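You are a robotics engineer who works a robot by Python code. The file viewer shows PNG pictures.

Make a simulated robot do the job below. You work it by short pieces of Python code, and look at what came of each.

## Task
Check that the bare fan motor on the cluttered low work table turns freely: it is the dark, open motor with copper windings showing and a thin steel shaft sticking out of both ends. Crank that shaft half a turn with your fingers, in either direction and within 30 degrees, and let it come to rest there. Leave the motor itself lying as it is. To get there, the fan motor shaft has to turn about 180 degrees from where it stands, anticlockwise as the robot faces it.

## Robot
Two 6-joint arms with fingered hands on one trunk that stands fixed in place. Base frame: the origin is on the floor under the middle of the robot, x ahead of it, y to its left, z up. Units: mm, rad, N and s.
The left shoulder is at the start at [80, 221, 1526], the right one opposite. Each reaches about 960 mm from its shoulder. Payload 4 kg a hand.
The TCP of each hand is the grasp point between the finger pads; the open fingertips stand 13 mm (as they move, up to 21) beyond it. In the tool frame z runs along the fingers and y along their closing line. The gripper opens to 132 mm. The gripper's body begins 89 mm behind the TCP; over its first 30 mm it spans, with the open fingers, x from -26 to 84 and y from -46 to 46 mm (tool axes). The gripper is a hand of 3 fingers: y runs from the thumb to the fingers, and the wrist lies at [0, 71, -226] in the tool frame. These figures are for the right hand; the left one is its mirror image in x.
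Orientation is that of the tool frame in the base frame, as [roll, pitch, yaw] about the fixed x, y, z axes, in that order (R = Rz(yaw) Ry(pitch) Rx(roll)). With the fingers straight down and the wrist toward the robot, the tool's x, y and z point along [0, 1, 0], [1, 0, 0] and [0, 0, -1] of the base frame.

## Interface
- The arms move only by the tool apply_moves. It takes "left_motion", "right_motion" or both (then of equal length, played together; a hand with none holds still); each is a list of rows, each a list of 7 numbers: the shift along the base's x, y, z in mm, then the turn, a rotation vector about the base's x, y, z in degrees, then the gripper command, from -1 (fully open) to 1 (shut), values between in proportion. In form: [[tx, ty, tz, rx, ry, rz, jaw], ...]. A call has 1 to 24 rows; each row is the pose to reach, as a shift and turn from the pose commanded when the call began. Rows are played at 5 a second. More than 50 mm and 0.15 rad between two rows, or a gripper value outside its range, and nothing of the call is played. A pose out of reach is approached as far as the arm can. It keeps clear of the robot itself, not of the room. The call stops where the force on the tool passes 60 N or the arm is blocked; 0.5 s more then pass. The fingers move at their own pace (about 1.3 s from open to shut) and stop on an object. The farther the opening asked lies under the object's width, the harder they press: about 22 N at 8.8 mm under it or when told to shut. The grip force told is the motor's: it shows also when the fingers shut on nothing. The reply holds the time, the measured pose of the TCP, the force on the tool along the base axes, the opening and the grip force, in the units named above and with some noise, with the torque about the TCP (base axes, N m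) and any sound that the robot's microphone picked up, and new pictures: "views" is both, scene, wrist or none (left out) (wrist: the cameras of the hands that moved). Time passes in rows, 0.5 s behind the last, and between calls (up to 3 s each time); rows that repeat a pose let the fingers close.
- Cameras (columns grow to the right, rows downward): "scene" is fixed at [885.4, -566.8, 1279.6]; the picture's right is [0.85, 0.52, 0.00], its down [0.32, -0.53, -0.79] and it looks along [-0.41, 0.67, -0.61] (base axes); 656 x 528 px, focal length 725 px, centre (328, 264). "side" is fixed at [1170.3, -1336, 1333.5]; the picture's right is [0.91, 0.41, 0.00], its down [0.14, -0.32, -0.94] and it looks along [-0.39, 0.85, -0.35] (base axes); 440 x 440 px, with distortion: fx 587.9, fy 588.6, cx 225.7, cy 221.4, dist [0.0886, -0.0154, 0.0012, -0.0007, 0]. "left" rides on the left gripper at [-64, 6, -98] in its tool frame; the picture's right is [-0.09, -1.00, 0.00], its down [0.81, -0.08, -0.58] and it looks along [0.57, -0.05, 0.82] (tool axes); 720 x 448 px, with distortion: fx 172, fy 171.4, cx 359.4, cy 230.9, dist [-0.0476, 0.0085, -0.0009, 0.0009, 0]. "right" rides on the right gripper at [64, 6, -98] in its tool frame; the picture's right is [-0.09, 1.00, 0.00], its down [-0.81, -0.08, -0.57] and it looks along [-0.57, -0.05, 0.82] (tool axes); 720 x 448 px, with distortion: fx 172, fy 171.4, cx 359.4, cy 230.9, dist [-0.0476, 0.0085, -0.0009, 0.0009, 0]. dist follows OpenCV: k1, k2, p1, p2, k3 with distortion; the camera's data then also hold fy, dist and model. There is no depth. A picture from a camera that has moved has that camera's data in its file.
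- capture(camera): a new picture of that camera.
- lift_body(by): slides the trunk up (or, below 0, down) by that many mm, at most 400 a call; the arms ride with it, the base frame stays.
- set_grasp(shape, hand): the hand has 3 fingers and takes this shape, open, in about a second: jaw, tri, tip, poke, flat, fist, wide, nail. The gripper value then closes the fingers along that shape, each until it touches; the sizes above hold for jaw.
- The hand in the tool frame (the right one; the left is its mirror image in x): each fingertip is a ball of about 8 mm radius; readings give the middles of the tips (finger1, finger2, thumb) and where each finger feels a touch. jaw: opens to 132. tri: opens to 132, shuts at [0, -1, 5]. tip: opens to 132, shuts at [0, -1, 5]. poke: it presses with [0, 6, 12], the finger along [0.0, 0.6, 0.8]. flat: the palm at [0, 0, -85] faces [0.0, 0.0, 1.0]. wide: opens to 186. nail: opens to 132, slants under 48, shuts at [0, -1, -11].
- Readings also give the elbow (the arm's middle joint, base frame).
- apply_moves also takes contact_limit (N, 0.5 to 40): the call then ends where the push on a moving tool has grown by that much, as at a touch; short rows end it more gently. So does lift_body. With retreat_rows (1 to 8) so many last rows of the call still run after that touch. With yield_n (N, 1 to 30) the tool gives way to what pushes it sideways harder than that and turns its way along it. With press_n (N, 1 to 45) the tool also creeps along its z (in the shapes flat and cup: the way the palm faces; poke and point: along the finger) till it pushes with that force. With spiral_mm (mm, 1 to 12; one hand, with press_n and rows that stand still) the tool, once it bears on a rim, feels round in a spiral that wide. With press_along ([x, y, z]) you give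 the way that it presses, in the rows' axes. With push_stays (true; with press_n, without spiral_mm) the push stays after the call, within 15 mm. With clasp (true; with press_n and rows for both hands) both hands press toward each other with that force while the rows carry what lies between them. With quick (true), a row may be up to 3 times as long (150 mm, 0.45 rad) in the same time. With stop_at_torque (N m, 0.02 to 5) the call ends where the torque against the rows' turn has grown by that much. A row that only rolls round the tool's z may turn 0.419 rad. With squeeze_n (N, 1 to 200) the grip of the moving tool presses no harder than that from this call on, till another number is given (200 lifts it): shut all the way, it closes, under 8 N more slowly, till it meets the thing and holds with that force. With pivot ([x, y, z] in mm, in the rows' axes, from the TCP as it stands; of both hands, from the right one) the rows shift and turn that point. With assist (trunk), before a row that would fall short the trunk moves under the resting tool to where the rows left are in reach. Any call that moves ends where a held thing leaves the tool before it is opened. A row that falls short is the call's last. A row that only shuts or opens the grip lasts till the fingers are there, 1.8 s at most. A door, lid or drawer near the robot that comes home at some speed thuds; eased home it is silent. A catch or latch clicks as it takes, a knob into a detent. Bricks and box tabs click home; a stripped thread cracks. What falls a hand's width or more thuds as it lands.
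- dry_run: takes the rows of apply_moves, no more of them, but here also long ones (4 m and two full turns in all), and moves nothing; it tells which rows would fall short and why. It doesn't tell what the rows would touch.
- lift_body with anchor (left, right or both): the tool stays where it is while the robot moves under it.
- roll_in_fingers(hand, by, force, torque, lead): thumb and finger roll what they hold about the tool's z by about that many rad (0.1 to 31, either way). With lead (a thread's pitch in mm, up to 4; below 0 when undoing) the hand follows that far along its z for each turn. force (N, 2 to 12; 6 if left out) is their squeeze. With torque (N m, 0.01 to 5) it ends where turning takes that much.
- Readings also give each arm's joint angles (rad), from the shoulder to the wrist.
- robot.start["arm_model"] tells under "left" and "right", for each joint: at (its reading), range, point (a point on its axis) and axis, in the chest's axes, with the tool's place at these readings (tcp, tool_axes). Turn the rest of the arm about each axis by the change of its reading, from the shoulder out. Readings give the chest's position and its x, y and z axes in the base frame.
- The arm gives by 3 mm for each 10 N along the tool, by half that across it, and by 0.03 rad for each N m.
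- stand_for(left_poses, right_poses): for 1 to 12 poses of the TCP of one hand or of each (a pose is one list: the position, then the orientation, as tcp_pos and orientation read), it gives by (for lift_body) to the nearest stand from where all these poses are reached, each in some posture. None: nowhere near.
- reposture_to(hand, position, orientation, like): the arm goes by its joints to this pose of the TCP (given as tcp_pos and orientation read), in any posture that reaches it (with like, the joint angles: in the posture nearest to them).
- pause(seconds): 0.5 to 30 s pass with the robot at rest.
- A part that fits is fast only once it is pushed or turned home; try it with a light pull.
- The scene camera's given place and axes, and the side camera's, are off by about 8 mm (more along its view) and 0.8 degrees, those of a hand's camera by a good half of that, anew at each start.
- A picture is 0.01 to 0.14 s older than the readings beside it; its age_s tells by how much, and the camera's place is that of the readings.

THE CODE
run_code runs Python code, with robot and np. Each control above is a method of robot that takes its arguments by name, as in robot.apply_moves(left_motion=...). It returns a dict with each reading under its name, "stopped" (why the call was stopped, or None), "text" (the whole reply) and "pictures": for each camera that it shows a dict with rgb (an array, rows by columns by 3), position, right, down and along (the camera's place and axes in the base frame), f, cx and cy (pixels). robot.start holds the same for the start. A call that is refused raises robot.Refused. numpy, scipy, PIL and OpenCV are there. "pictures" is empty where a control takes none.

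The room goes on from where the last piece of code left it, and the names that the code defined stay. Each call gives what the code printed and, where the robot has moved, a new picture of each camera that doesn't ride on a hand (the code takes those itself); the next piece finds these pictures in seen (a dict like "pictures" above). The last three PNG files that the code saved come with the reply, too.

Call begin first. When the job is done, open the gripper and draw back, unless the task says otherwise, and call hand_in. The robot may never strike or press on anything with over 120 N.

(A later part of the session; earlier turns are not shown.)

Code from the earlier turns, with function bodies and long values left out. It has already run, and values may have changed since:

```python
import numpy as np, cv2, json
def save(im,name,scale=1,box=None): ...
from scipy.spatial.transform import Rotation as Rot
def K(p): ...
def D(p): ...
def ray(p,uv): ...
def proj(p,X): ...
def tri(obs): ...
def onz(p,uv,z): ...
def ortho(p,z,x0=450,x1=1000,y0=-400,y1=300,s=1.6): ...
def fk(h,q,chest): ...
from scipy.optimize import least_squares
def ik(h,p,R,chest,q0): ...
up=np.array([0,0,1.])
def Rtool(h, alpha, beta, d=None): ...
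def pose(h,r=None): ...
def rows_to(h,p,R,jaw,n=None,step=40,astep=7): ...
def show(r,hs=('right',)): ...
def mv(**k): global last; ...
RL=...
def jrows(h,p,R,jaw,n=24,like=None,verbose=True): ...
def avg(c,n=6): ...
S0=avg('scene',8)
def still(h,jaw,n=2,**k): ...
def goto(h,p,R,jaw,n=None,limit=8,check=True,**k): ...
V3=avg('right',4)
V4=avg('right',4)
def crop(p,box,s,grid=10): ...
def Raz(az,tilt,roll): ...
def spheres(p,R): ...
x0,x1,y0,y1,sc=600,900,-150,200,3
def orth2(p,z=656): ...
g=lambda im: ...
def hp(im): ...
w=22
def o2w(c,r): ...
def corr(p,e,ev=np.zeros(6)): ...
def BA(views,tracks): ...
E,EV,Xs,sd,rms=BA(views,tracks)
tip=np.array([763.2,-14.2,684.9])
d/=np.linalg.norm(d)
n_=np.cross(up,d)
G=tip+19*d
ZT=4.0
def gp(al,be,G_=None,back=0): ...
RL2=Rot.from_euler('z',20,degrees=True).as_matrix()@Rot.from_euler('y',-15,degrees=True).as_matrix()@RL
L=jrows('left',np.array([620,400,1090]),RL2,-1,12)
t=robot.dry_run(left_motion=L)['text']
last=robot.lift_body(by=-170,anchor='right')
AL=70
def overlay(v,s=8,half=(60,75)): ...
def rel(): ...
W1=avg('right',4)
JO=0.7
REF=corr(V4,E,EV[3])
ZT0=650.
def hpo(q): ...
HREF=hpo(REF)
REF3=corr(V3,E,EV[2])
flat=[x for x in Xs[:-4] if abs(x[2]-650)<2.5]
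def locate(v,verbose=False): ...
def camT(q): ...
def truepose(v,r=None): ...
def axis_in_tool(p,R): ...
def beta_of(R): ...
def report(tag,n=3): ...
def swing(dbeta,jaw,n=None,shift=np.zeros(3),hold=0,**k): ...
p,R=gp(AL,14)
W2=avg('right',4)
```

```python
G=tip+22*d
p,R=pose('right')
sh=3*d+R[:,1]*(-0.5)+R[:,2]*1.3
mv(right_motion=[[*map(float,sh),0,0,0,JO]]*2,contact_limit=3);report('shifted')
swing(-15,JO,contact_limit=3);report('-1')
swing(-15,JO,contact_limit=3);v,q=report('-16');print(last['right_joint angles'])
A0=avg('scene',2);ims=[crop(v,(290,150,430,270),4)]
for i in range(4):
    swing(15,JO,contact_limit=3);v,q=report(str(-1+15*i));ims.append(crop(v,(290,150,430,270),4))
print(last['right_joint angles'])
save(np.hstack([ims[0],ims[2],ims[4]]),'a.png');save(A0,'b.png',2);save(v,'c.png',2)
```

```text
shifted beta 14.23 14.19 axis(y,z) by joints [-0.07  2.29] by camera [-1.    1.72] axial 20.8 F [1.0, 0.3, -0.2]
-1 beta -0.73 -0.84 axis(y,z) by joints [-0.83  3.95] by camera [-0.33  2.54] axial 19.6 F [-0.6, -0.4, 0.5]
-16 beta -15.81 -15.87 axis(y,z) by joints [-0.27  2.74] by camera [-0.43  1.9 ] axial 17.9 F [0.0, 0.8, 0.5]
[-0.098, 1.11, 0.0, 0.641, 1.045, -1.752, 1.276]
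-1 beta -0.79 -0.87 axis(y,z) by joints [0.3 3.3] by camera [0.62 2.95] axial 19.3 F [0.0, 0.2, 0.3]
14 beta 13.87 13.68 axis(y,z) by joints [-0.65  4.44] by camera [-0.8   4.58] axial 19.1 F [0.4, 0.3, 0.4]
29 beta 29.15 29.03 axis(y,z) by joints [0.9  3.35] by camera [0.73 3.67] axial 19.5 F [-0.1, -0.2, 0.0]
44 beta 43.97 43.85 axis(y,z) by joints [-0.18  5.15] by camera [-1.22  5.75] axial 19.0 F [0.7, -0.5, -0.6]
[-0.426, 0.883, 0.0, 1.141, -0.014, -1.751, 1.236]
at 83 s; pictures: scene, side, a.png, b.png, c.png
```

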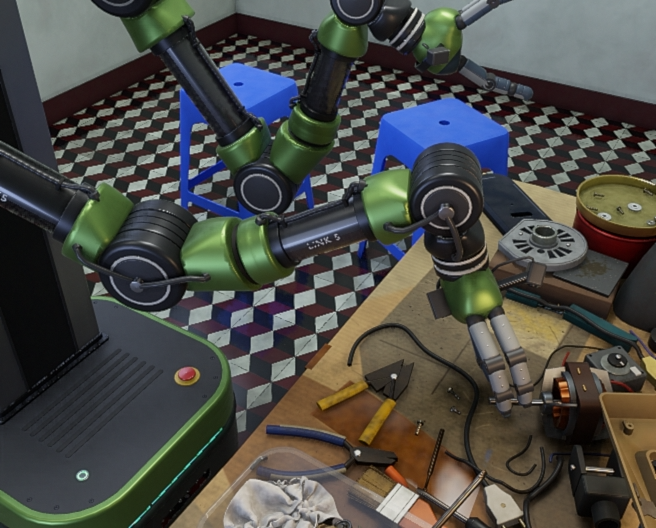

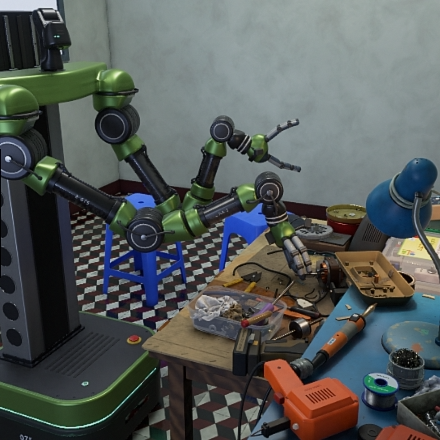

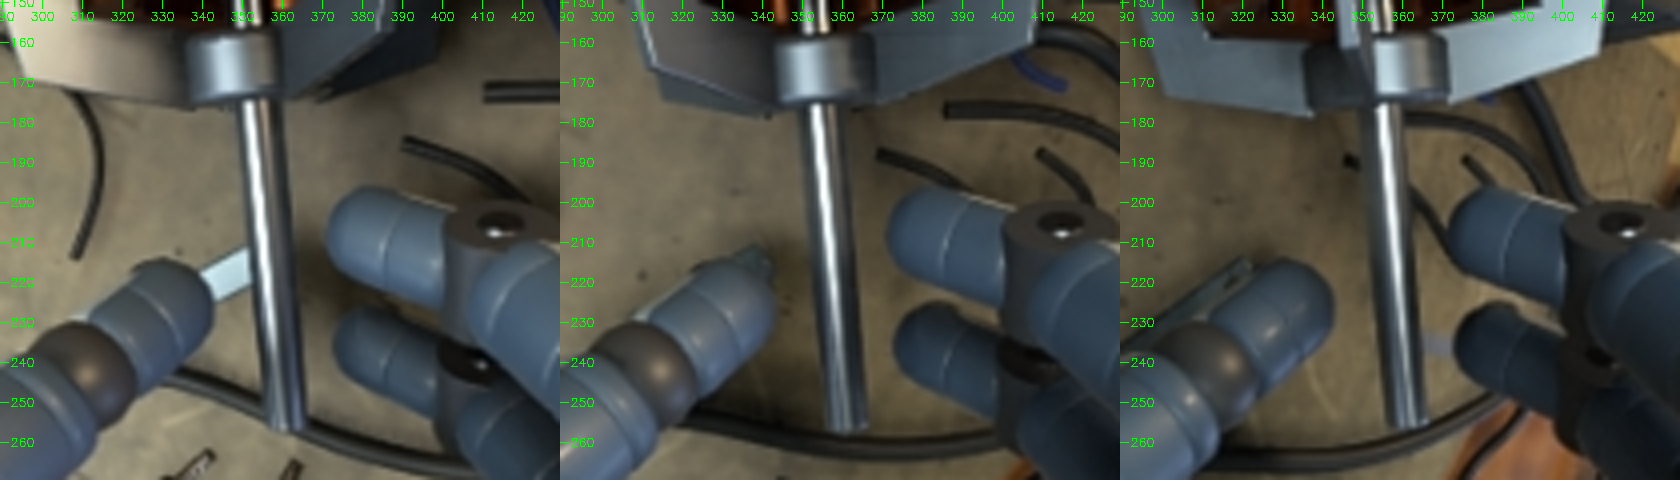

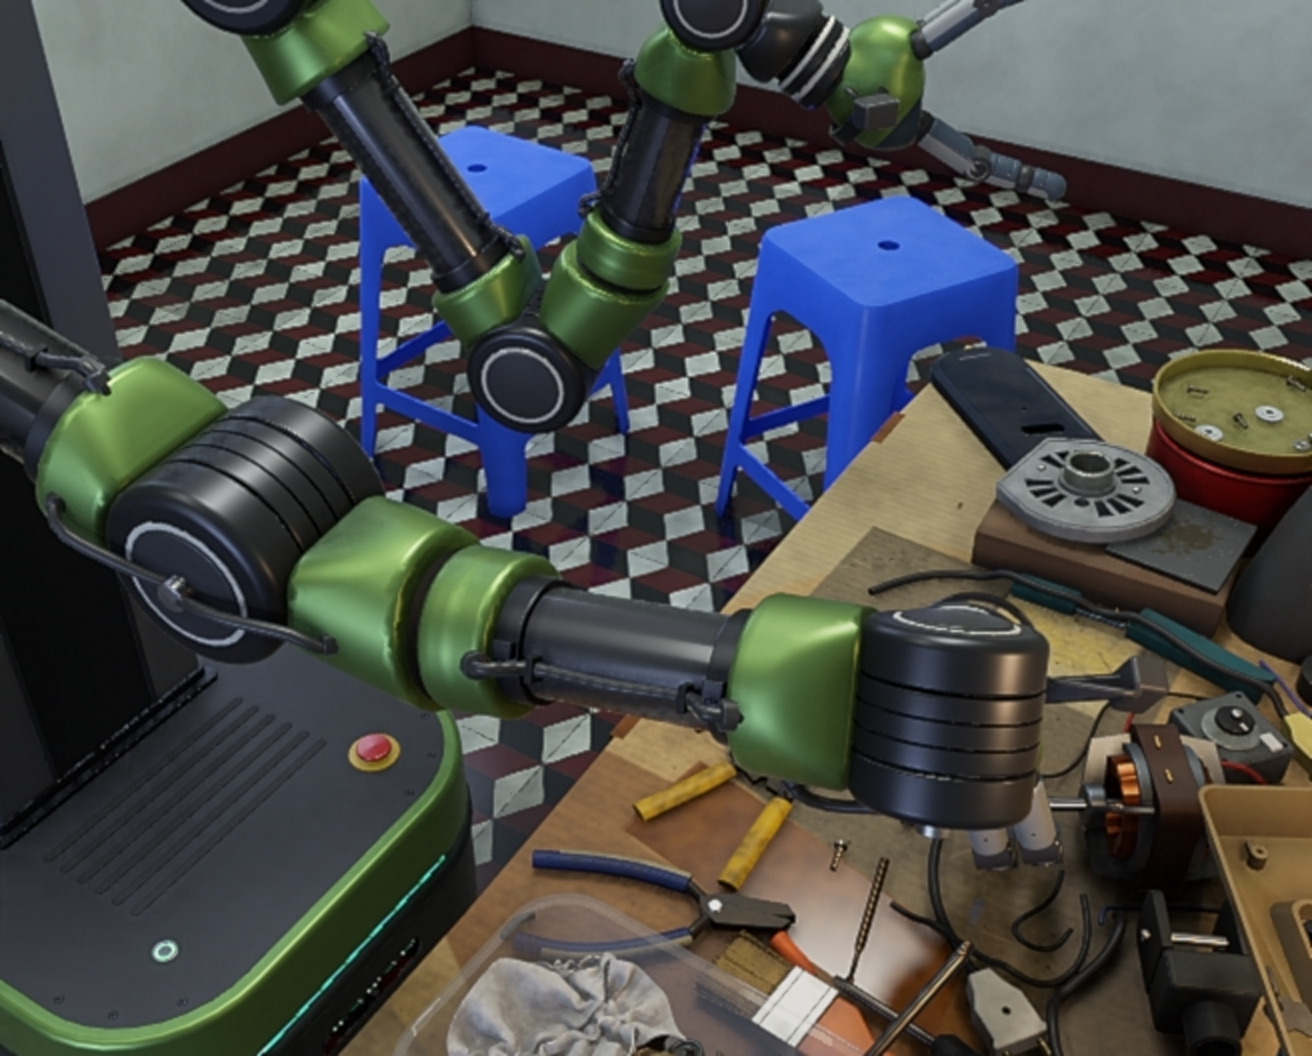

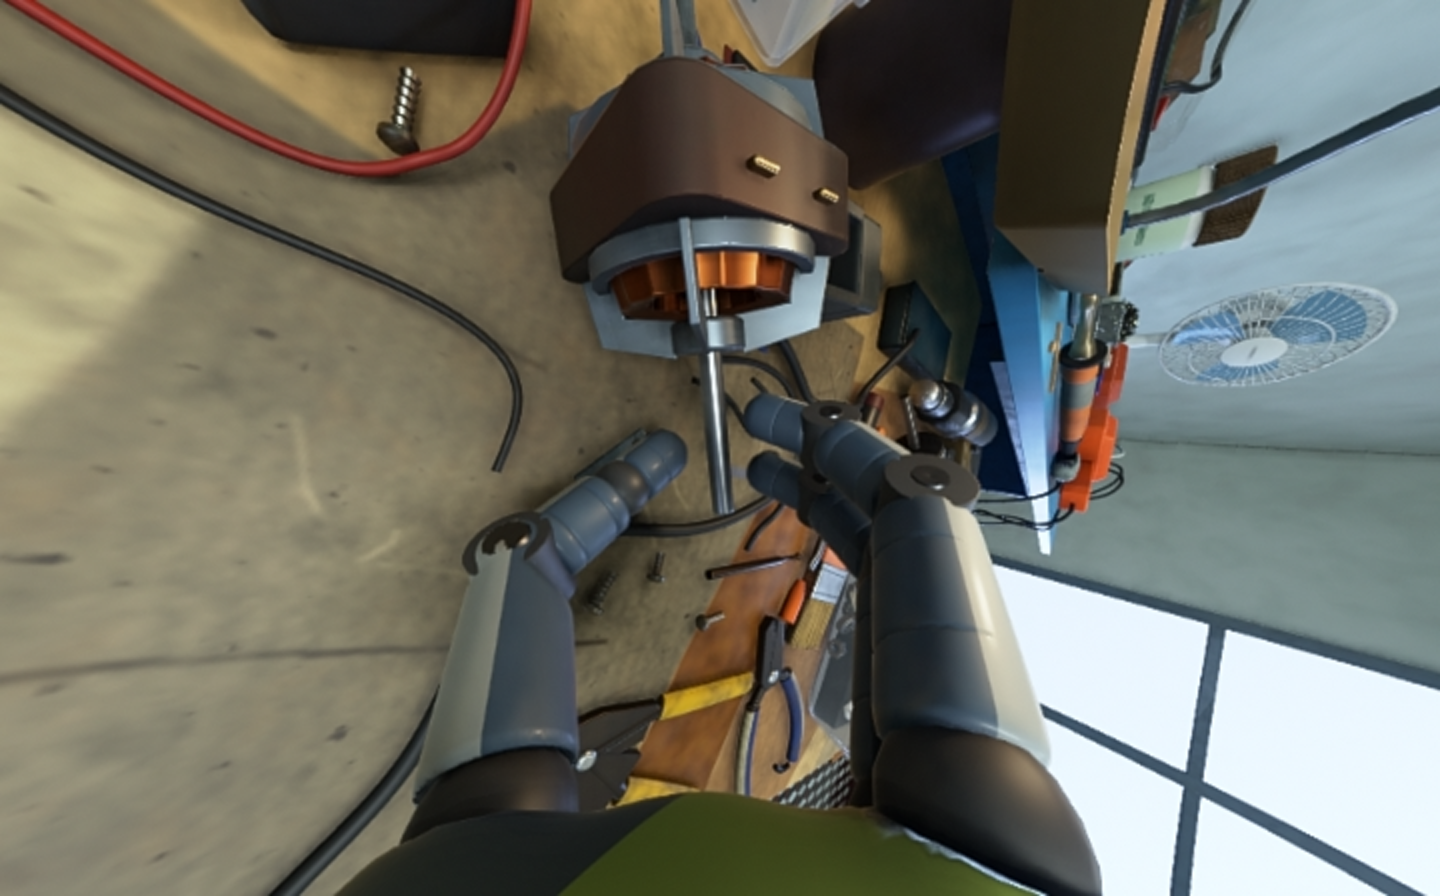

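```python
cs_=[];Cs_=[]
for i in range(8):
    r=robot.capture(camera='right');v=r['pictures']['right'];p,R=pose('right',r);c,C=camT(v)
    cs_.append(R.T@(c-p));Cs_.append(R.T@C);print(r['t'],r['right_tcp_pos'],r['right_orientation'],v['position'],cs_[-1].round(1))
print(np.mean(Cs_,0).T.round(4))
```

```text
Traceback (most recent call last):
  File "code22", line 4, in <module>
    r=robot.capture(camera='right');v=r['pictures']['right'];p,R=pose('right',r);c,C=camT(v)
                                                                 ~~~~^^^^^^^^^^^
  File "code5", line 5, in pose
    return np.array(r[h+'_tcp_pos'],float),Rot.from_euler('xyz',r[h+'_orientation']).as_matrix()
                    ~^^^^^^^^^^^^^^
KeyError: 'right_tcp_pos'
at 83 s; pictures: none, as the robot has not moved
```

```python
cs_=[];Cs_=[]
for i in range(6):
    r=still('right',JO,1,views='wrist');v=r['pictures']['right'];p,R=pose('right',r);c,C=camT(v)
    cs_.append(R.T@(c-p));Cs_.append(R.T@C);print(r['t'],r['right_tcp_pos'],r['right_orientation'],v['position'],cs_[-1].round(1),locate(v)['position'].round(2))
print(np.mean(Cs_,0).T.round(4))
```

```text
83.4 [778.5, -1.7, 688.5] [2.338, -0.248, 0.769] [764.8  77.5 772.7] [ 64.5   4.6 -96.8] [768.72  76.44 773.78]
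83.7 [778.5, -1.7, 688.5] [2.342, -0.251, 0.768] [764.8  77.5 772.7] [ 64.7   4.1 -96.7] [768.94  76.93 773.69]
84.0 [778.5, -1.7, 688.5] [2.342, -0.251, 0.768] [764.9  77.4 772.8] [ 64.7   4.3 -96.7] [769.01  76.57 773.73]
84.3 [778.5, -1.7, 688.5] [2.342, -0.251, 0.768] [764.9  77.4 772.8] [ 64.7   4.3 -96.7] [769.    76.53 773.7 ]
84.6 [778.5, -1.8, 688.5] [2.342, -0.251, 0.768] [764.9  77.4 772.8] [ 64.8   4.2 -96.7] [768.85  76.44 773.76]
84.9 [778.5, -1.8, 688.5] [2.342, -0.251, 0.768] [764.9  77.4 772.8] [ 64.8   4.2 -96.7] [768.84  76.41 773.72]
[[-0.091   0.9958 -0.002 ]
 [-0.8147 -0.0757 -0.5749]
 [-0.5727 -0.0507  0.8182]]
at 85 s; pictures: scene, side
```

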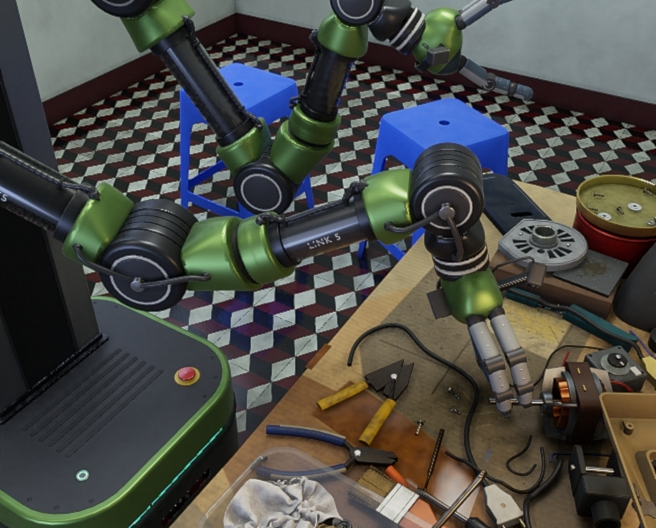

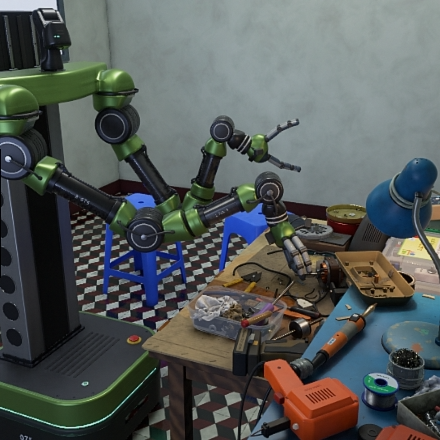

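```python
u_,_,vt_=np.linalg.svd(np.array([[-0.092,0.9957,0.0],[-0.8145,-0.0753,-0.5753],[-0.5728,-0.0529,0.818]]).T);CT=u_@vt_;cT=np.array([64.,6,-98])
def toolfrom(c,C):
    R=C@CT.T;return c-R@cT,R
def uncorr(q):
    c,C=camT(q);Rm=C@Rot.from_rotvec(np.radians(E[3:])).as_matrix().T;return c-Rm@E[:3],Rm
def shaftpx(v):
    # sub-pixel image of the shaft: centre column on two rows, found from its dark edges
    g=cv2.cvtColor(v['rgb'],cv2.COLOR_RGB2GRAY).astype(float)
    return g
LOG=[]
def report(tag,n=3):
    v=avg('right',n);q=locate(v);pt,Rt=toolfrom(*uncorr(q));pc,Rc=toolfrom(*camT(v));p,R=pose('right')
    a=axis_in_tool(pt,Rt)
    print(tag,'beta',beta_of(R),beta_of(Rt),'axis(y,z): tcp',axis_in_tool(p,R),'camdata',axis_in_tool(pc,Rc),'vision',a,'axial',round((pt-tip)@d,1),'F',last['right_contact_force'])
    LOG.append((tag,v,q,pt,Rt,last));return v,q,pt,Rt
report('44')
for i in range(4): swing(-15,JO,contact_limit=3,hold=1);report('back')
for i in range(6): swing(10,JO,contact_limit=3,hold=1);report('fwd')
```

```text
44 beta 44.0 44.02 axis(y,z): tcp [-0.18  5.14] camdata [1.26 4.11] vision [0.35 4.46] axial 20.2 F [-0.8, -0.2, 0.6]
back beta 29.19 29.2 axis(y,z): tcp [0.6 3.4] camdata [1.08 3.  ] vision [0.81 3.18] axial 19.4 F [-0.2, -0.8, 0.5]
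back beta 14.12 14.07 axis(y,z): tcp [-0.09  3.49] camdata [1.3 3.8] vision [0.4  2.95] axial 19.5 F [0.6, -0.9, 0.4]
back beta -0.89 -1.0 axis(y,z): tcp [0.6  2.44] camdata [0.63 1.78] vision [0.37 2.31] axial 19.6 F [0.0, -0.8, 0.3]
back beta -16.1 -16.14 axis(y,z): tcp [-0.09  4.34] camdata [0.77 3.26] vision [-0.44  2.96] axial 20.3 F [0.5, 0.3, 0.6]
fwd beta -6.22 -6.37 axis(y,z): tcp [0.25 4.15] camdata [0.54 2.12] vision [0.63 2.71] axial 19.9 F [-0.2, -0.8, 0.3]
fwd beta 4.12 3.95 axis(y,z): tcp [0.64 2.4 ] camdata [1.26 3.15] vision [0.42 2.95] axial 20.1 F [0.2, 0.8, 1.2]
fwd beta 14.19 14.18 axis(y,z): tcp [1.53 4.71] camdata [0.52 4.33] vision [1.02 3.56] axial 19.7 F [0.0, 0.3, -0.3]
fwd beta 24.14 24.16 axis(y,z): tcp [0.62 3.68] camdata [1.46 4.63] vision [0.35 3.78] axial 20.2 F [-0.6, -0.6, -0.1]
fwd beta 34.05 34.06 axis(y,z): tcp [0.06 3.52] camdata [0.84 3.51] vision [0.83 4.32] axial 20.0 F [-0.2, 0.2, -1.1]
fwd beta 43.97 43.91 axis(y,z): tcp [0.29 5.48] camdata [0.87 4.03] vision [0.86 5.24] axial 19.9 F [0.0, -0.7, 0.5]
at 96 s; pictures: scene, side
```

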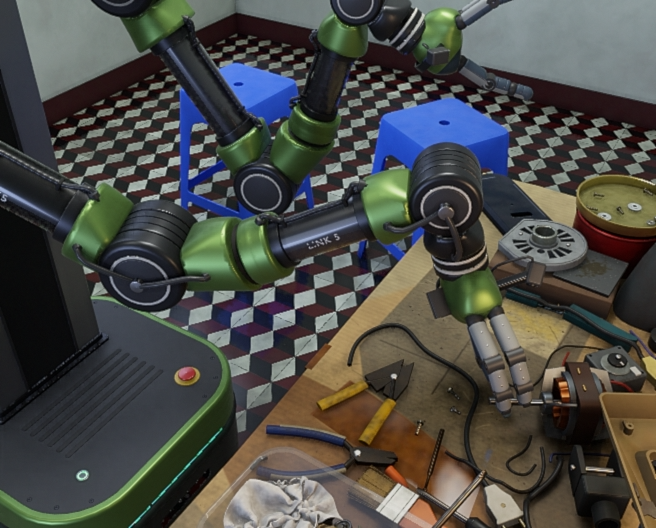

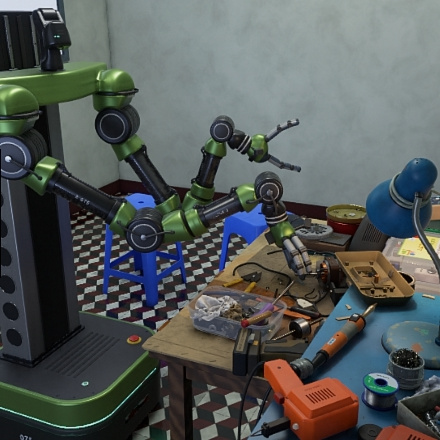

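```python
from scipy.ndimage import map_coordinates,gaussian_filter1d
def strip(v):
    g=v['rgb'].astype(float);rows=np.arange(150,270,0.125);offs=np.arange(-14,14.01,0.125)
    cc=355.3+(rows-175)*0.075
    return np.stack([map_coordinates(g[...,k],[rows[:,None]+0*offs,cc[:,None]+offs],order=3) for k in range(3)],-1),rows,offs,cc
def meas(v):
    s,rows,offs,cc=strip(v);g=s.mean(2);ch=(s[...,0]-s[...,2])/(s.sum(2)+30)
    pr=g[:,abs(offs)<2.6].mean(1);dp=np.gradient(gaussian_filter1d(pr,3))
    m=(rows>171)&(rows<179);hub=rows[m][np.argmax(dp[m])]
    m=(rows>154)&(rows<161);hub2=rows[m][np.argmax(abs(dp[m]))]
    pc=ch[:,abs(offs)<3].mean(1);dc=np.gradient(gaussian_filter1d(pc,4))
    m=(rows>252)&(rows<262);t1=rows[m][np.argmin(dp[m])];t2=rows[m][np.argmax(dc[m])]
    return hub2,hub,t1,t2
ims=[]
for tag,v,q,pt,Rt,_ in LOG:
    m=meas(v);print(tag,beta_of(Rt),m,m[2]-m[1],m[3]-m[1],'pred',(proj(q,tip+56*d)[0]).round(1),proj(q,tip)[0].round(1))
    ims.append(np.clip(strip(v)[0],0,255)[:,40:-40])
save(np.hstack(ims),'a.png')
```

```text
44 44.02 (np.float64(159.75), np.float64(175.5), np.float64(256.625), np.float64(257.625)) 81.125 82.125 pred [354.6 174.9] [361.3 254.6]
back 29.2 (np.float64(158.25), np.float64(174.125), np.float64(256.0), np.float64(257.375)) 81.875 83.25 pred [355.1 173.6] [361.8 254.3]
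back 14.07 (np.float64(155.5), np.float64(174.125), np.float64(256.875), np.float64(257.625)) 82.75 83.5 pred [354.3 173.8] [361.4 254.5]
back -1.0 (np.float64(155.5), np.float64(174.125), np.float64(256.625), np.float64(260.625)) 82.5 86.5 pred [354.1 173.8] [361.4 254.9]
back -16.14 (np.float64(156.5), np.float64(175.25), np.float64(256.625), np.float64(257.75)) 81.375 82.5 pred [353.  175.2] [360.4 255.5]
fwd -6.37 (np.float64(155.75), np.float64(174.5), np.float64(256.625), np.float64(259.375)) 82.125 84.875 pred [354.6 174.3] [361.7 255.1]
fwd 3.95 (np.float64(156.625), np.float64(175.0), np.float64(257.375), np.float64(258.5)) 82.375 83.5 pred [354.4 174.8] [361.5 255.4]
fwd 14.18 (np.float64(158.375), np.float64(174.375), np.float64(256.625), np.float64(257.5)) 82.25 83.125 pred [355.4 174.1] [362.2 254.5]
fwd 24.16 (np.float64(157.375), np.float64(175.5), np.float64(258.25), np.float64(258.5)) 82.75 83.0 pred [354.5 175. ] [361.4 255. ]
fwd 34.06 (np.float64(159.375), np.float64(175.0), np.float64(258.5), np.float64(258.375)) 83.5 83.375 pred [355.3 174.6] [362.  254.5]
fwd 43.91 (np.float64(159.125), np.float64(175.125), np.float64(255.875), np.float64(257.125)) 80.75 82.0 pred [355.5 174.6] [362. 254.]
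at 96 s; pictures: a.png
```

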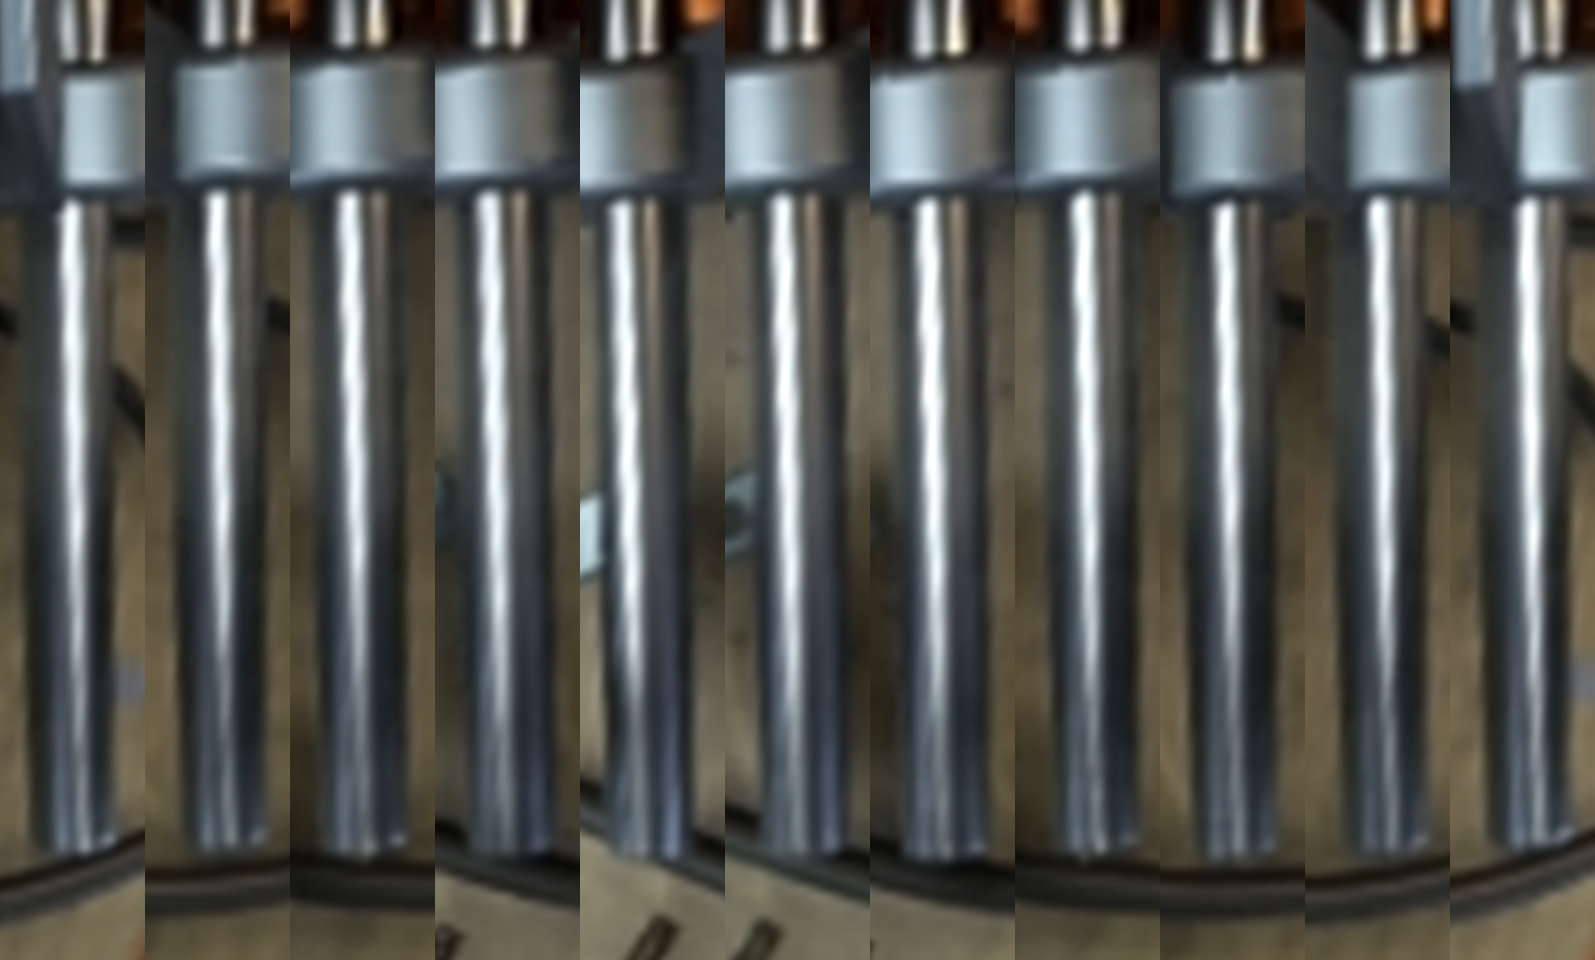

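```python
swing(-60,JO,contact_limit=3,hold=1)
v,q,pt,Rt=report('start1')
a=axis_in_tool(pt,Rt);sh=Rt[:,2]*(a[1]-3.8)+Rt[:,1]*(a[0]-0.5);print(sh)
mv(right_motion=[[*map(float,sh),0,0,0,JO]]*3)
v0,q,pt,Rt=report('start1b')
def rest(s=1.5):
    global last
    last=robot.pause(seconds=s);return np.array(last['right_contact_force']),np.array(last['right_ft_torque'])
F0,T0=rest(2);print('F0',F0,T0)
r=mv(right_motion=[[0,0,0,0,0,0,1]]*4,squeeze_n=6);print(r['text'])
F,T=rest(2);print('F',F,T,'tool',(Rt.T@(F-F0)).round(2));print(last['text'])
v1,q,pt,Rt=report('closed1')
save(np.hstack([crop(v0,(300,150,420,270),6),crop(v1,(300,150,420,270),6)]),'a.png')
```

```text
start1 beta -15.96 -16.07 axis(y,z): tcp [0.06 3.75] camdata [-0.52  2.42] vision [-0.76  2.74] axial 20.7 F [0.5, 0.9, 0.8]
[-0.77618651  0.63534181  1.30578531]
start1b beta -15.84 -15.97 axis(y,z): tcp [0.91 4.71] camdata [1.32 3.98] vision [0.44 3.64] axial 20.8 F [-0.7, -0.5, 0.4]
F0 [ 1.2  0.7 -0.3] [-0.04 -0.01  0.03]
t: 104.5
left_tcp_pos: [621.0, 398.9, 922.6]
left_orientation: [1.487, 0.003, 1.924]
left_contact_force: [-0.2, -0.5, 0.1]
left_mean force: [0.02, -0.18, -0.18]
left_ft_torque: [0.01, 0.01, -0.05]
left_grip_width: 132.1
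left_grasp_force: 0.1
left_shape: jaw
left_fingertips: [[-11.3, 73.6, 5.2], [12.0, 74.5, 5.3], [-0.9, -75.3, 4.2]]
left_joint angles: [0.3, 0.44, 0.0, 2.389, -0.045, -1.869, 0.021]
left_elbow: [266.3, 277.0, 660.2]
right_tcp_pos: [781.4, -3.7, 689.4]
right_orientation: [-2.848, -0.338, 0.414]
right_contact_force: [2.1, -0.4, -1.2]
right_mean force: [0.66, -0.63, 0.01]
right_ft_torque: [0.02, -0.04, -0.04]
right_grip_width: 2.9
right_grasp_force: 5.7
right_shape: jaw
right_fingertips: [[11.9, 10.8, 5.6], [-12.1, 9.2, 4.6], [-0.4, -10.5, 3.8]]
right_touch: [[11.3, 5.2, 6.2], [-10.4, 3.7, 2.0], [0.0, -2.6, 4.0]]
right_joint angles: [-0.098, 1.107, 0.0, 0.653, 1.049, -1.752, 1.279]
right_elbow: [430.0, -186.3, 850.3]
right joints allow a turn about the tool's z of: [1.571, -0.175]
trunk travel left (down, up): [-234.0, 606.0]
chest position: [3.5, 1.3, 984.6]
chest axes: [[1.0, 0.0001, -0.0038], [-0.0001, 1.0, -0.0005], [0.0038, 0.0005, 1.0]]
F [ 1.4 -0.1  0.4] [-0.02  0.    0.01] tool [ 0.1   0.57 -0.91]
t: 106.5
left_tcp_pos: [621.0, 398.9, 922.6]
left_orientation: [1.487, 0.003, 1.924]
left_contact_force: [0.0, 0.3, 0.0]
left_mean force: [0.17, 0.08, -0.12]
left_ft_torque: [0.0, -0.03, -0.01]
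left_grip_width: 132.1
left_grasp_force: 0.1
left_shape: jaw
left_fingertips: [[-11.3, 73.6, 5.2], [12.0, 74.5, 5.3], [-0.9, -75.3, 4.2]]
left_joint angles: [0.3, 0.44, 0.0, 2.389, -0.045, -1.869, 0.021]
left_elbow: [266.3, 277.0, 660.2]
right_tcp_pos: [781.3, -3.5, 689.5]
right_orientation: [-2.848, -0.338, 0.414]
right_contact_force: [1.4, -0.1, 0.4]
right_mean force: [1.6, 0.34, 0.05]
right_ft_torque: [-0.02, 0.0, 0.01]
right_grip_width: 2.9
right_grasp_force: 6.3
right_shape: jaw
right_fingertips: [[11.9, 10.8, 5.6], [-12.1, 9.2, 4.6], [-0.4, -10.5, 3.8]]
right_touch: [[11.3, 4.7, 7.8], [-10.3, 4.4, 2.2], [-0.3, -3.0, 4.0]]
right_joint angles: [-0.098, 1.105, 0.0, 0.653, 1.049, -1.752, 1.281]
right_elbow: [430.2, -184.0, 850.4]
trunk travel left (down, up): [-234.0, 606.0]
chest position: [3.5, 1.4, 984.6]
chest axes: [[1.0, 0.0, -0.0038], [0.0, 1.0, -0.0006], [0.0038, 0.0006, 1.0]]
closed1 beta -15.84 -15.99 axis(y,z): tcp [1.6  4.61] camdata [2.04 3.77] vision [1.13 3.47] axial 20.7 F [1.4, -0.1, 0.4]
at 106 s; pictures: scene, side, a.png
```

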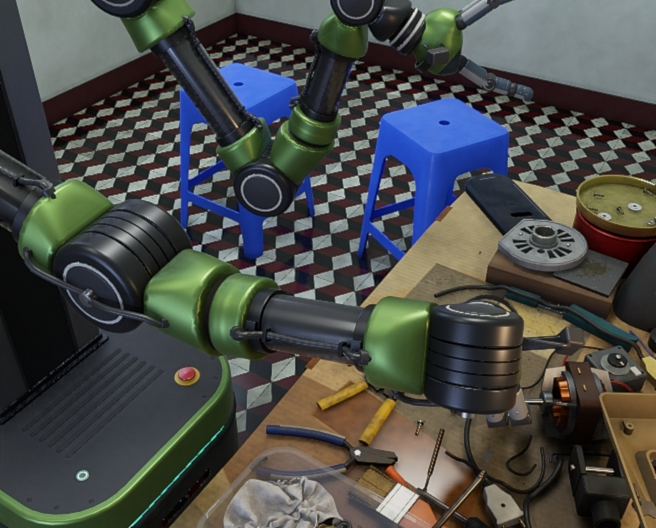

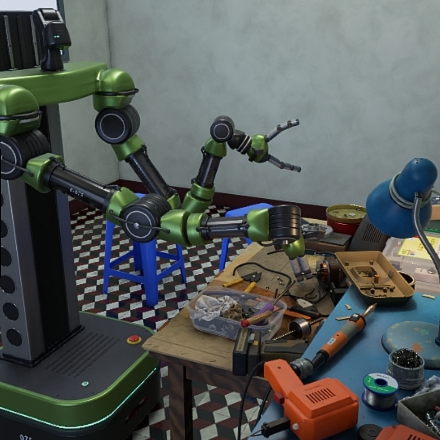

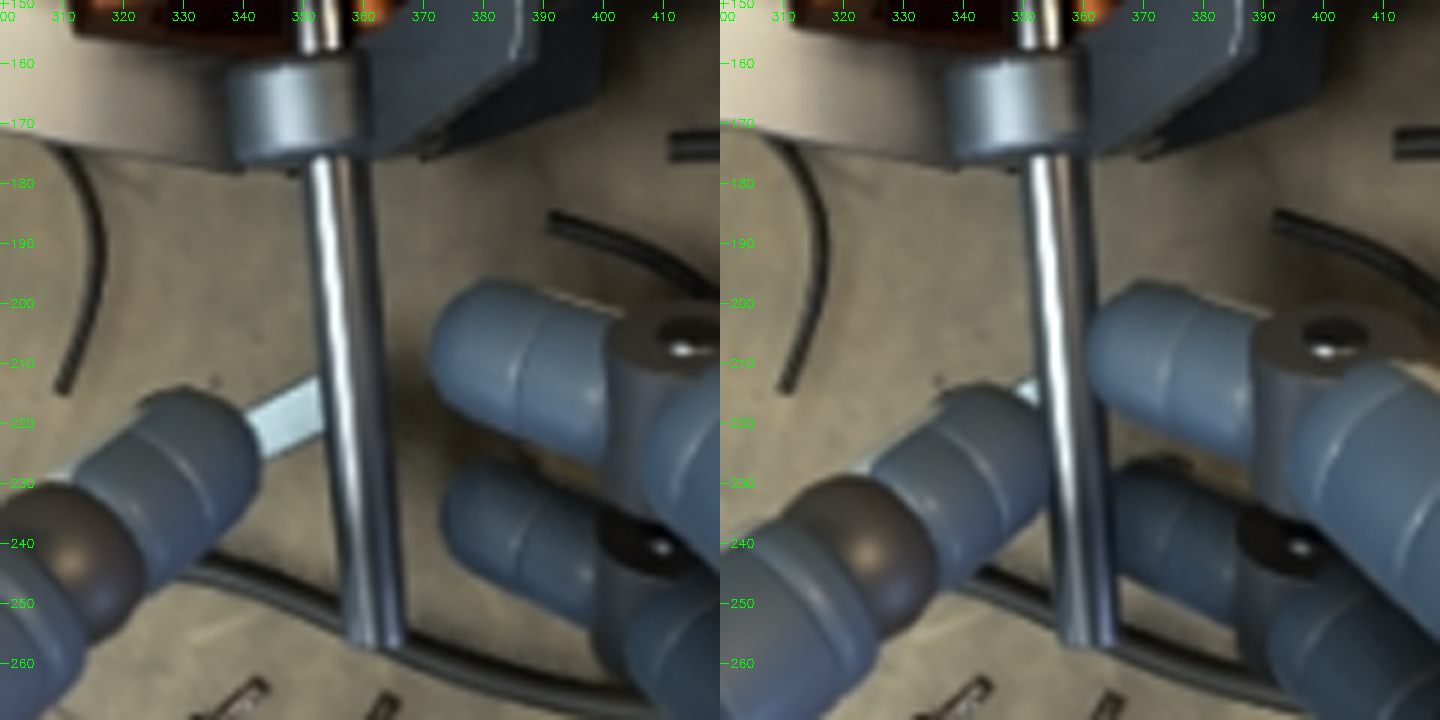

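```python
def gline(tag):
    r=last;p,R=pose('right');F=np.array(r.get('right_mean force',r['right_contact_force']))
    print('   ',tag,'Ftool',(R.T@F).round(1),'Tax',round(float(-d@np.array(r['right_ft_torque'])),3),'w',r['right_grip_width'],'g',r['right_grasp_force'],'tips',r['right_fingertips'],'touch',r.get('right_touch'))
    return R.T@F
def stroke(total=60,comp=(0.1,0.4,0.5,0.7)):
    ims=[]
    for c in comp:
        p,R=pose('right')
        swing(total/len(comp),1,n=5,shift=R[:,2]*c,hold=4,contact_limit=8,squeeze_n=6)
        v,q,pt,Rt=report('turn');gline('');ims.append(crop(v,(310,150,410,270),4))
    save(np.hstack(ims),'a.png')
stroke()
```

```text
turn beta -0.89 -1.07 axis(y,z): tcp [0.52 5.  ] camdata [0.79 4.62] vision [1.26 4.38] axial 19.8 F [1.8, 1.2, -0.6]
     Ftool [1.9 0.3 1.4] Tax -0.015 w 3.1 g 6.2 tips [[11.9, 10.8, 5.6], [-12.1, 9.2, 4.6], [-0.4, -10.5, 3.8]] touch [[10.7, 4.4, 7.4], [-10.1, 4.5, 1.4], [0.4, -3.2, 4.5]]
turn beta 14.08 14.0 axis(y,z): tcp [1.02 5.78] camdata [1.57 5.74] vision [1.1  5.54] axial 19.6 F [0.9, 0.3, 0.0]
     Ftool [0.6 0.  0.2] Tax -0.045 w 3.2 g 6.2 tips [[12.2, 9.5, 5.1], [-12.1, 9.2, 4.6], [-0.4, -10.5, 3.8]] touch [[10.9, 4.2, 6.7], [-10.0, 3.5, 2.0], [0.2, -2.5, 3.7]]
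turn beta 28.96 29.02 axis(y,z): tcp [-0.03  5.23] camdata [0.98 5.34] vision [1.01 5.48] axial 19.9 F [-2.4, -0.8, -0.1]
     Ftool [-0.7  0.2 -0.2] Tax 0.0 w 3.2 g 5.4 tips [[12.2, 9.5, 5.1], [-12.1, 9.2, 4.6], [-0.4, -10.5, 3.8]] touch [[11.1, 3.6, 7.5], [-10.3, 3.9, 1.9], [-0.3, -2.5, 4.5]]
turn beta 44.07 44.02 axis(y,z): tcp [-0.42  3.28] camdata [-0.1   5.25] vision [0.42 4.83] axial 19.8 F [-1.2, -0.2, 0.2]
     Ftool [-1.8  0.1 -0.5] Tax -0.009 w 3.3 g 6.0 tips [[12.2, 9.5, 5.1], [-12.1, 9.2, 4.6], [-0.4, -10.5, 3.8]] touch [[10.7, 4.1, 6.6], [-10.1, 4.1, 2.2], [0.1, -2.8, 3.7]]
at 115 s; pictures: scene, side, a.png
```

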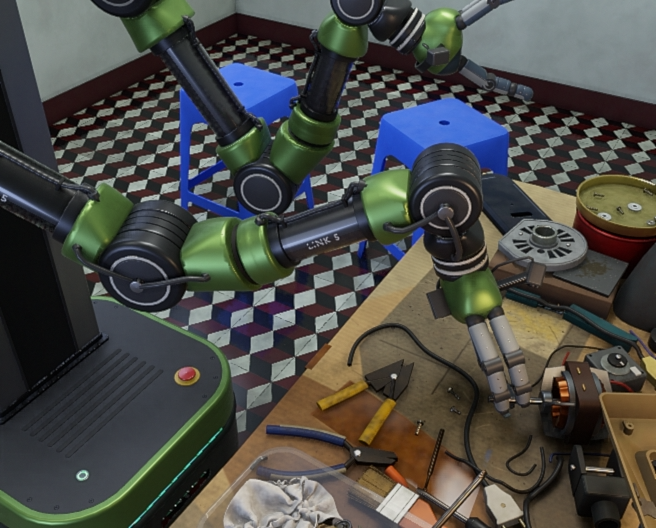

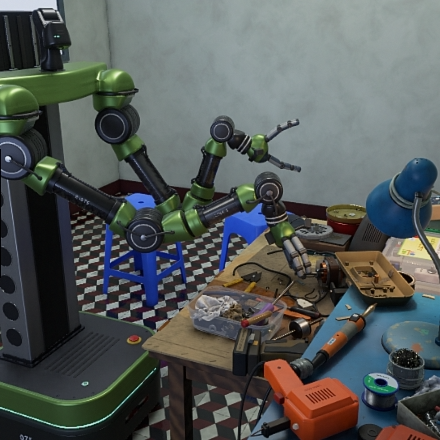

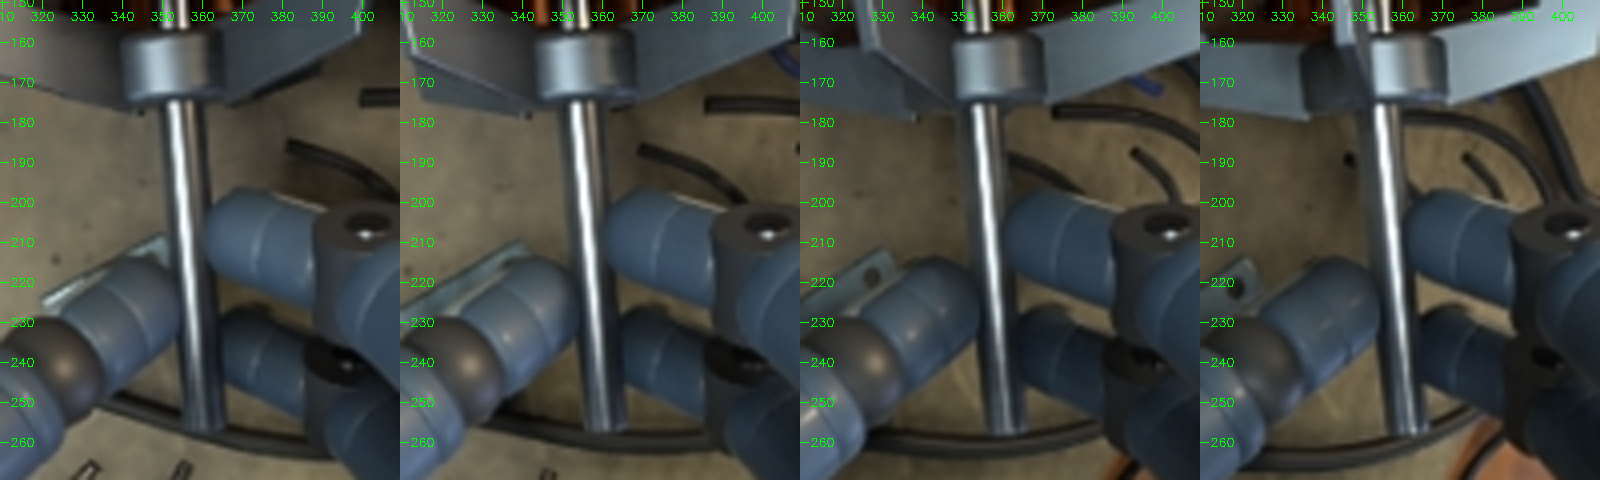

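```python
def sample(n=30):
    global last
    Fs=[];Ts=[];Tc=[]
    for i in range(n):
        last=robot.pause(seconds=0.5);Fs.append(last['right_mean force']);Ts.append(last['right_ft_torque'])
        t_=last.get('right_touch')
        if t_ and all(x is not None and len(x)==3 for x in t_) and len(t_)==3: Tc.append(t_)
    p,R=pose('right');F=np.mean(Fs,0);T=np.mean(Ts,0)
    Ta=T-np.cross(R[:,2]*0.004,F)
    print('Ftool',(R.T@F).round(2),'Taxis',round(float(-d@Ta),4),'+-',round(float(np.std(np.array(Ts)@d)/np.sqrt(n)),4),'Ttool',(R.T@T).round(3),'touch',np.mean(Tc,0).round(2).tolist() if Tc else None)
    return F,T
sample(30)
SC1=avg('scene',4)
save(np.vstack([crop(S0,(476,350,636,450),7),crop(SC1,(476,350,636,450),7)]),'a.png')
```

```text
Ftool [-1.   -0.12 -0.41] Taxis -0.0039 +- 0.0037 Ttool [-0.003  0.028  0.021] touch [[10.9, 4.03, 6.9], [-9.94, 3.98, 1.87], [-0.03, -3.61, 4.09]]
at 130 s; pictures: scene, side, a.png
```

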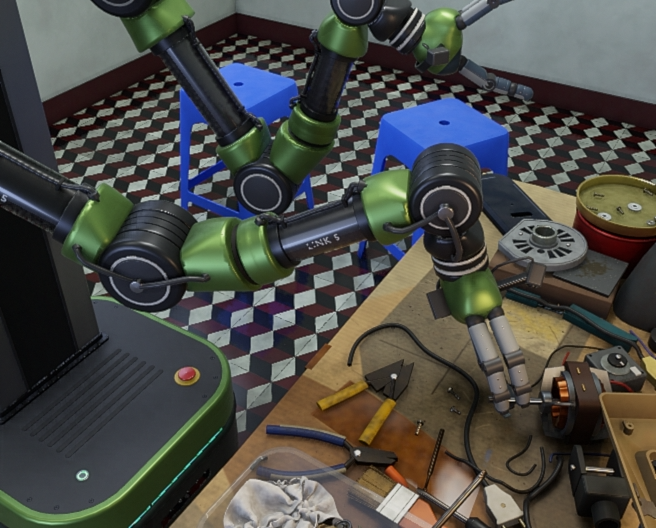

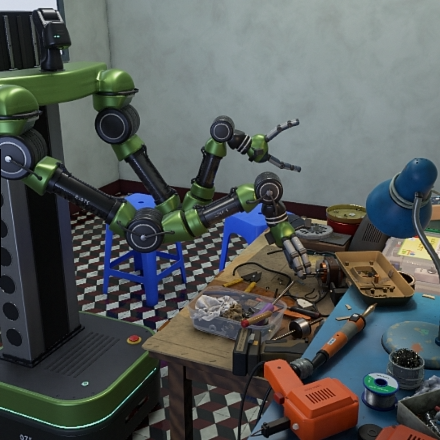

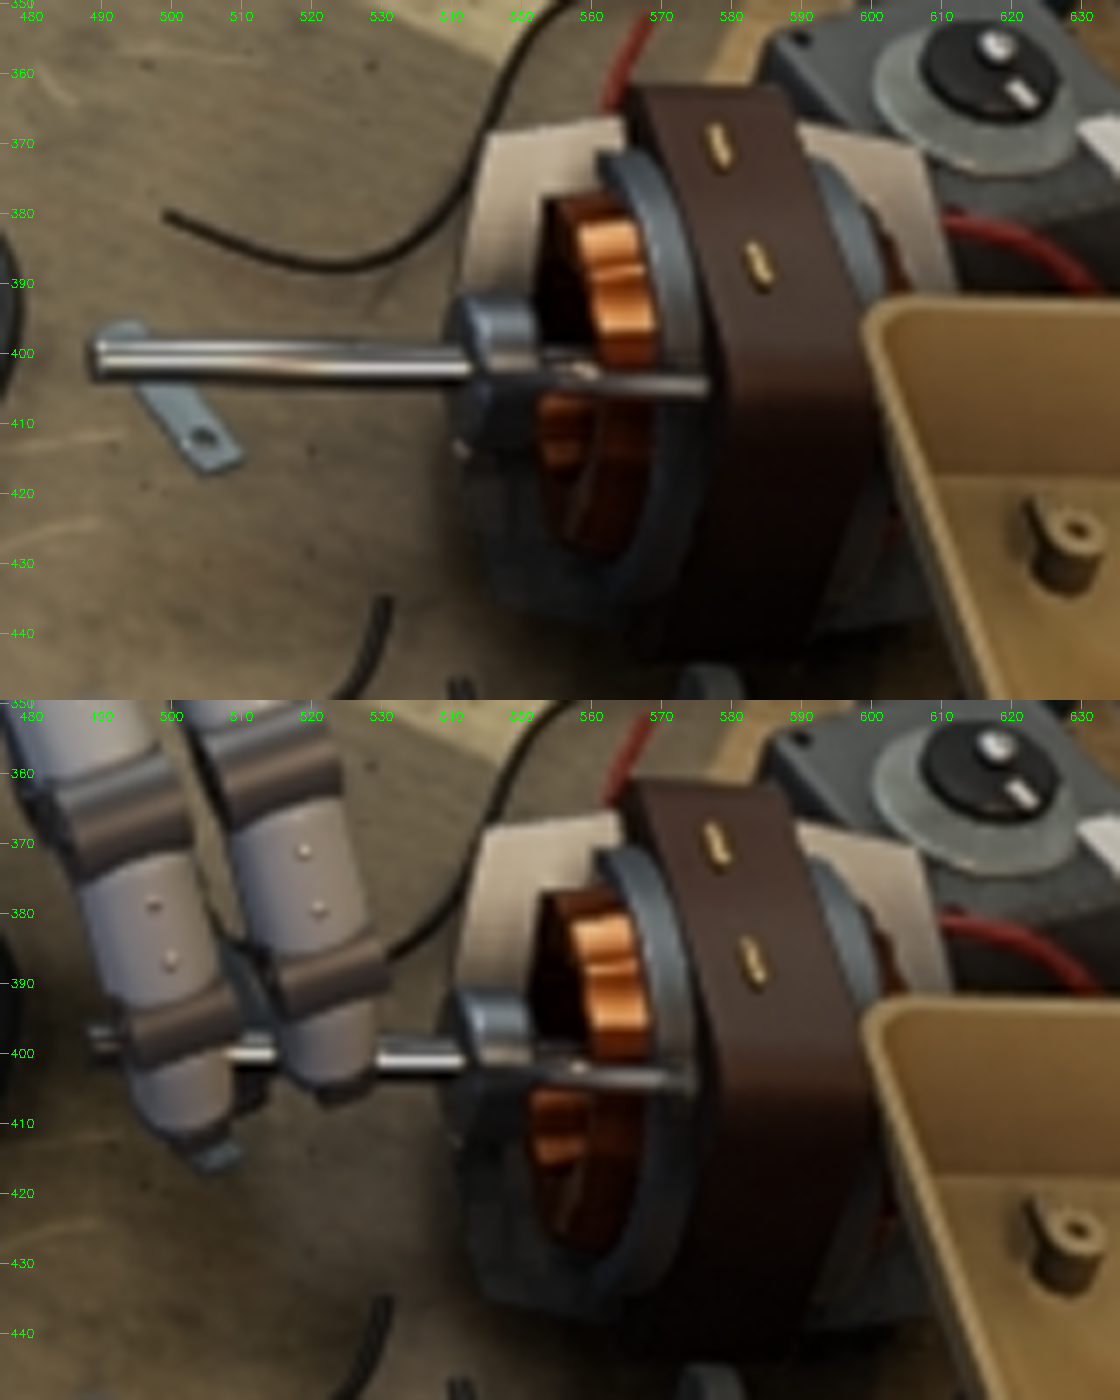

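```python
vb=avg('right',3)
r=mv(right_motion=[[0,0,0,0,0,0,JO]]*4);gline('opened')
sample(20)
va,q,pt,Rt=report('open44')
SC2=avg('scene',4)
swing(-60,JO,shift=-1.0*Rtool('right',AL,30)[:,2],contact_limit=3,hold=2)
vs,q,pt,Rt=report('start2');gline('')
save(np.hstack([crop(x,(310,150,410,270),5) for x in (vb,va,vs)]),'a.png')
save(np.vstack([crop(S0,(476,350,636,450),7),crop(SC2,(476,350,636,450),7)]),'b.png')
```

```text
opened Ftool [-0.6  0.  -0. ] Tax -0.011 w 18.8 g 0.1 tips [[12.1, 17.8, 5.7], [-11.8, 17.8, 6.1], [0.2, -18.7, 4.0]] touch None
Ftool [ 0.03  0.04 -0.01] Taxis -0.0017 +- 0.0042 Ttool [0.001 0.004 0.003] touch None
open44 beta 44.03 43.93 axis(y,z): tcp [-0.52  3.18] camdata [-0.12  5.08] vision [0.45 4.61] axial 20.0 F [0.2, 0.6, 0.5]
start2 beta -15.92 -16.0 axis(y,z): tcp [0.99 2.35] camdata [1.63 4.01] vision [1.15 3.16] axial 19.5 F [0.4, 0.0, 0.3]
     Ftool [ 0.1 -0.3  0.1] Tax 0.002 w 19.3 g 0.0 tips [[12.1, 17.8, 5.7], [-11.8, 17.8, 6.1], [0.2, -18.7, 4.0]] touch None
at 146 s; pictures: scene, side, a.png, b.png
```

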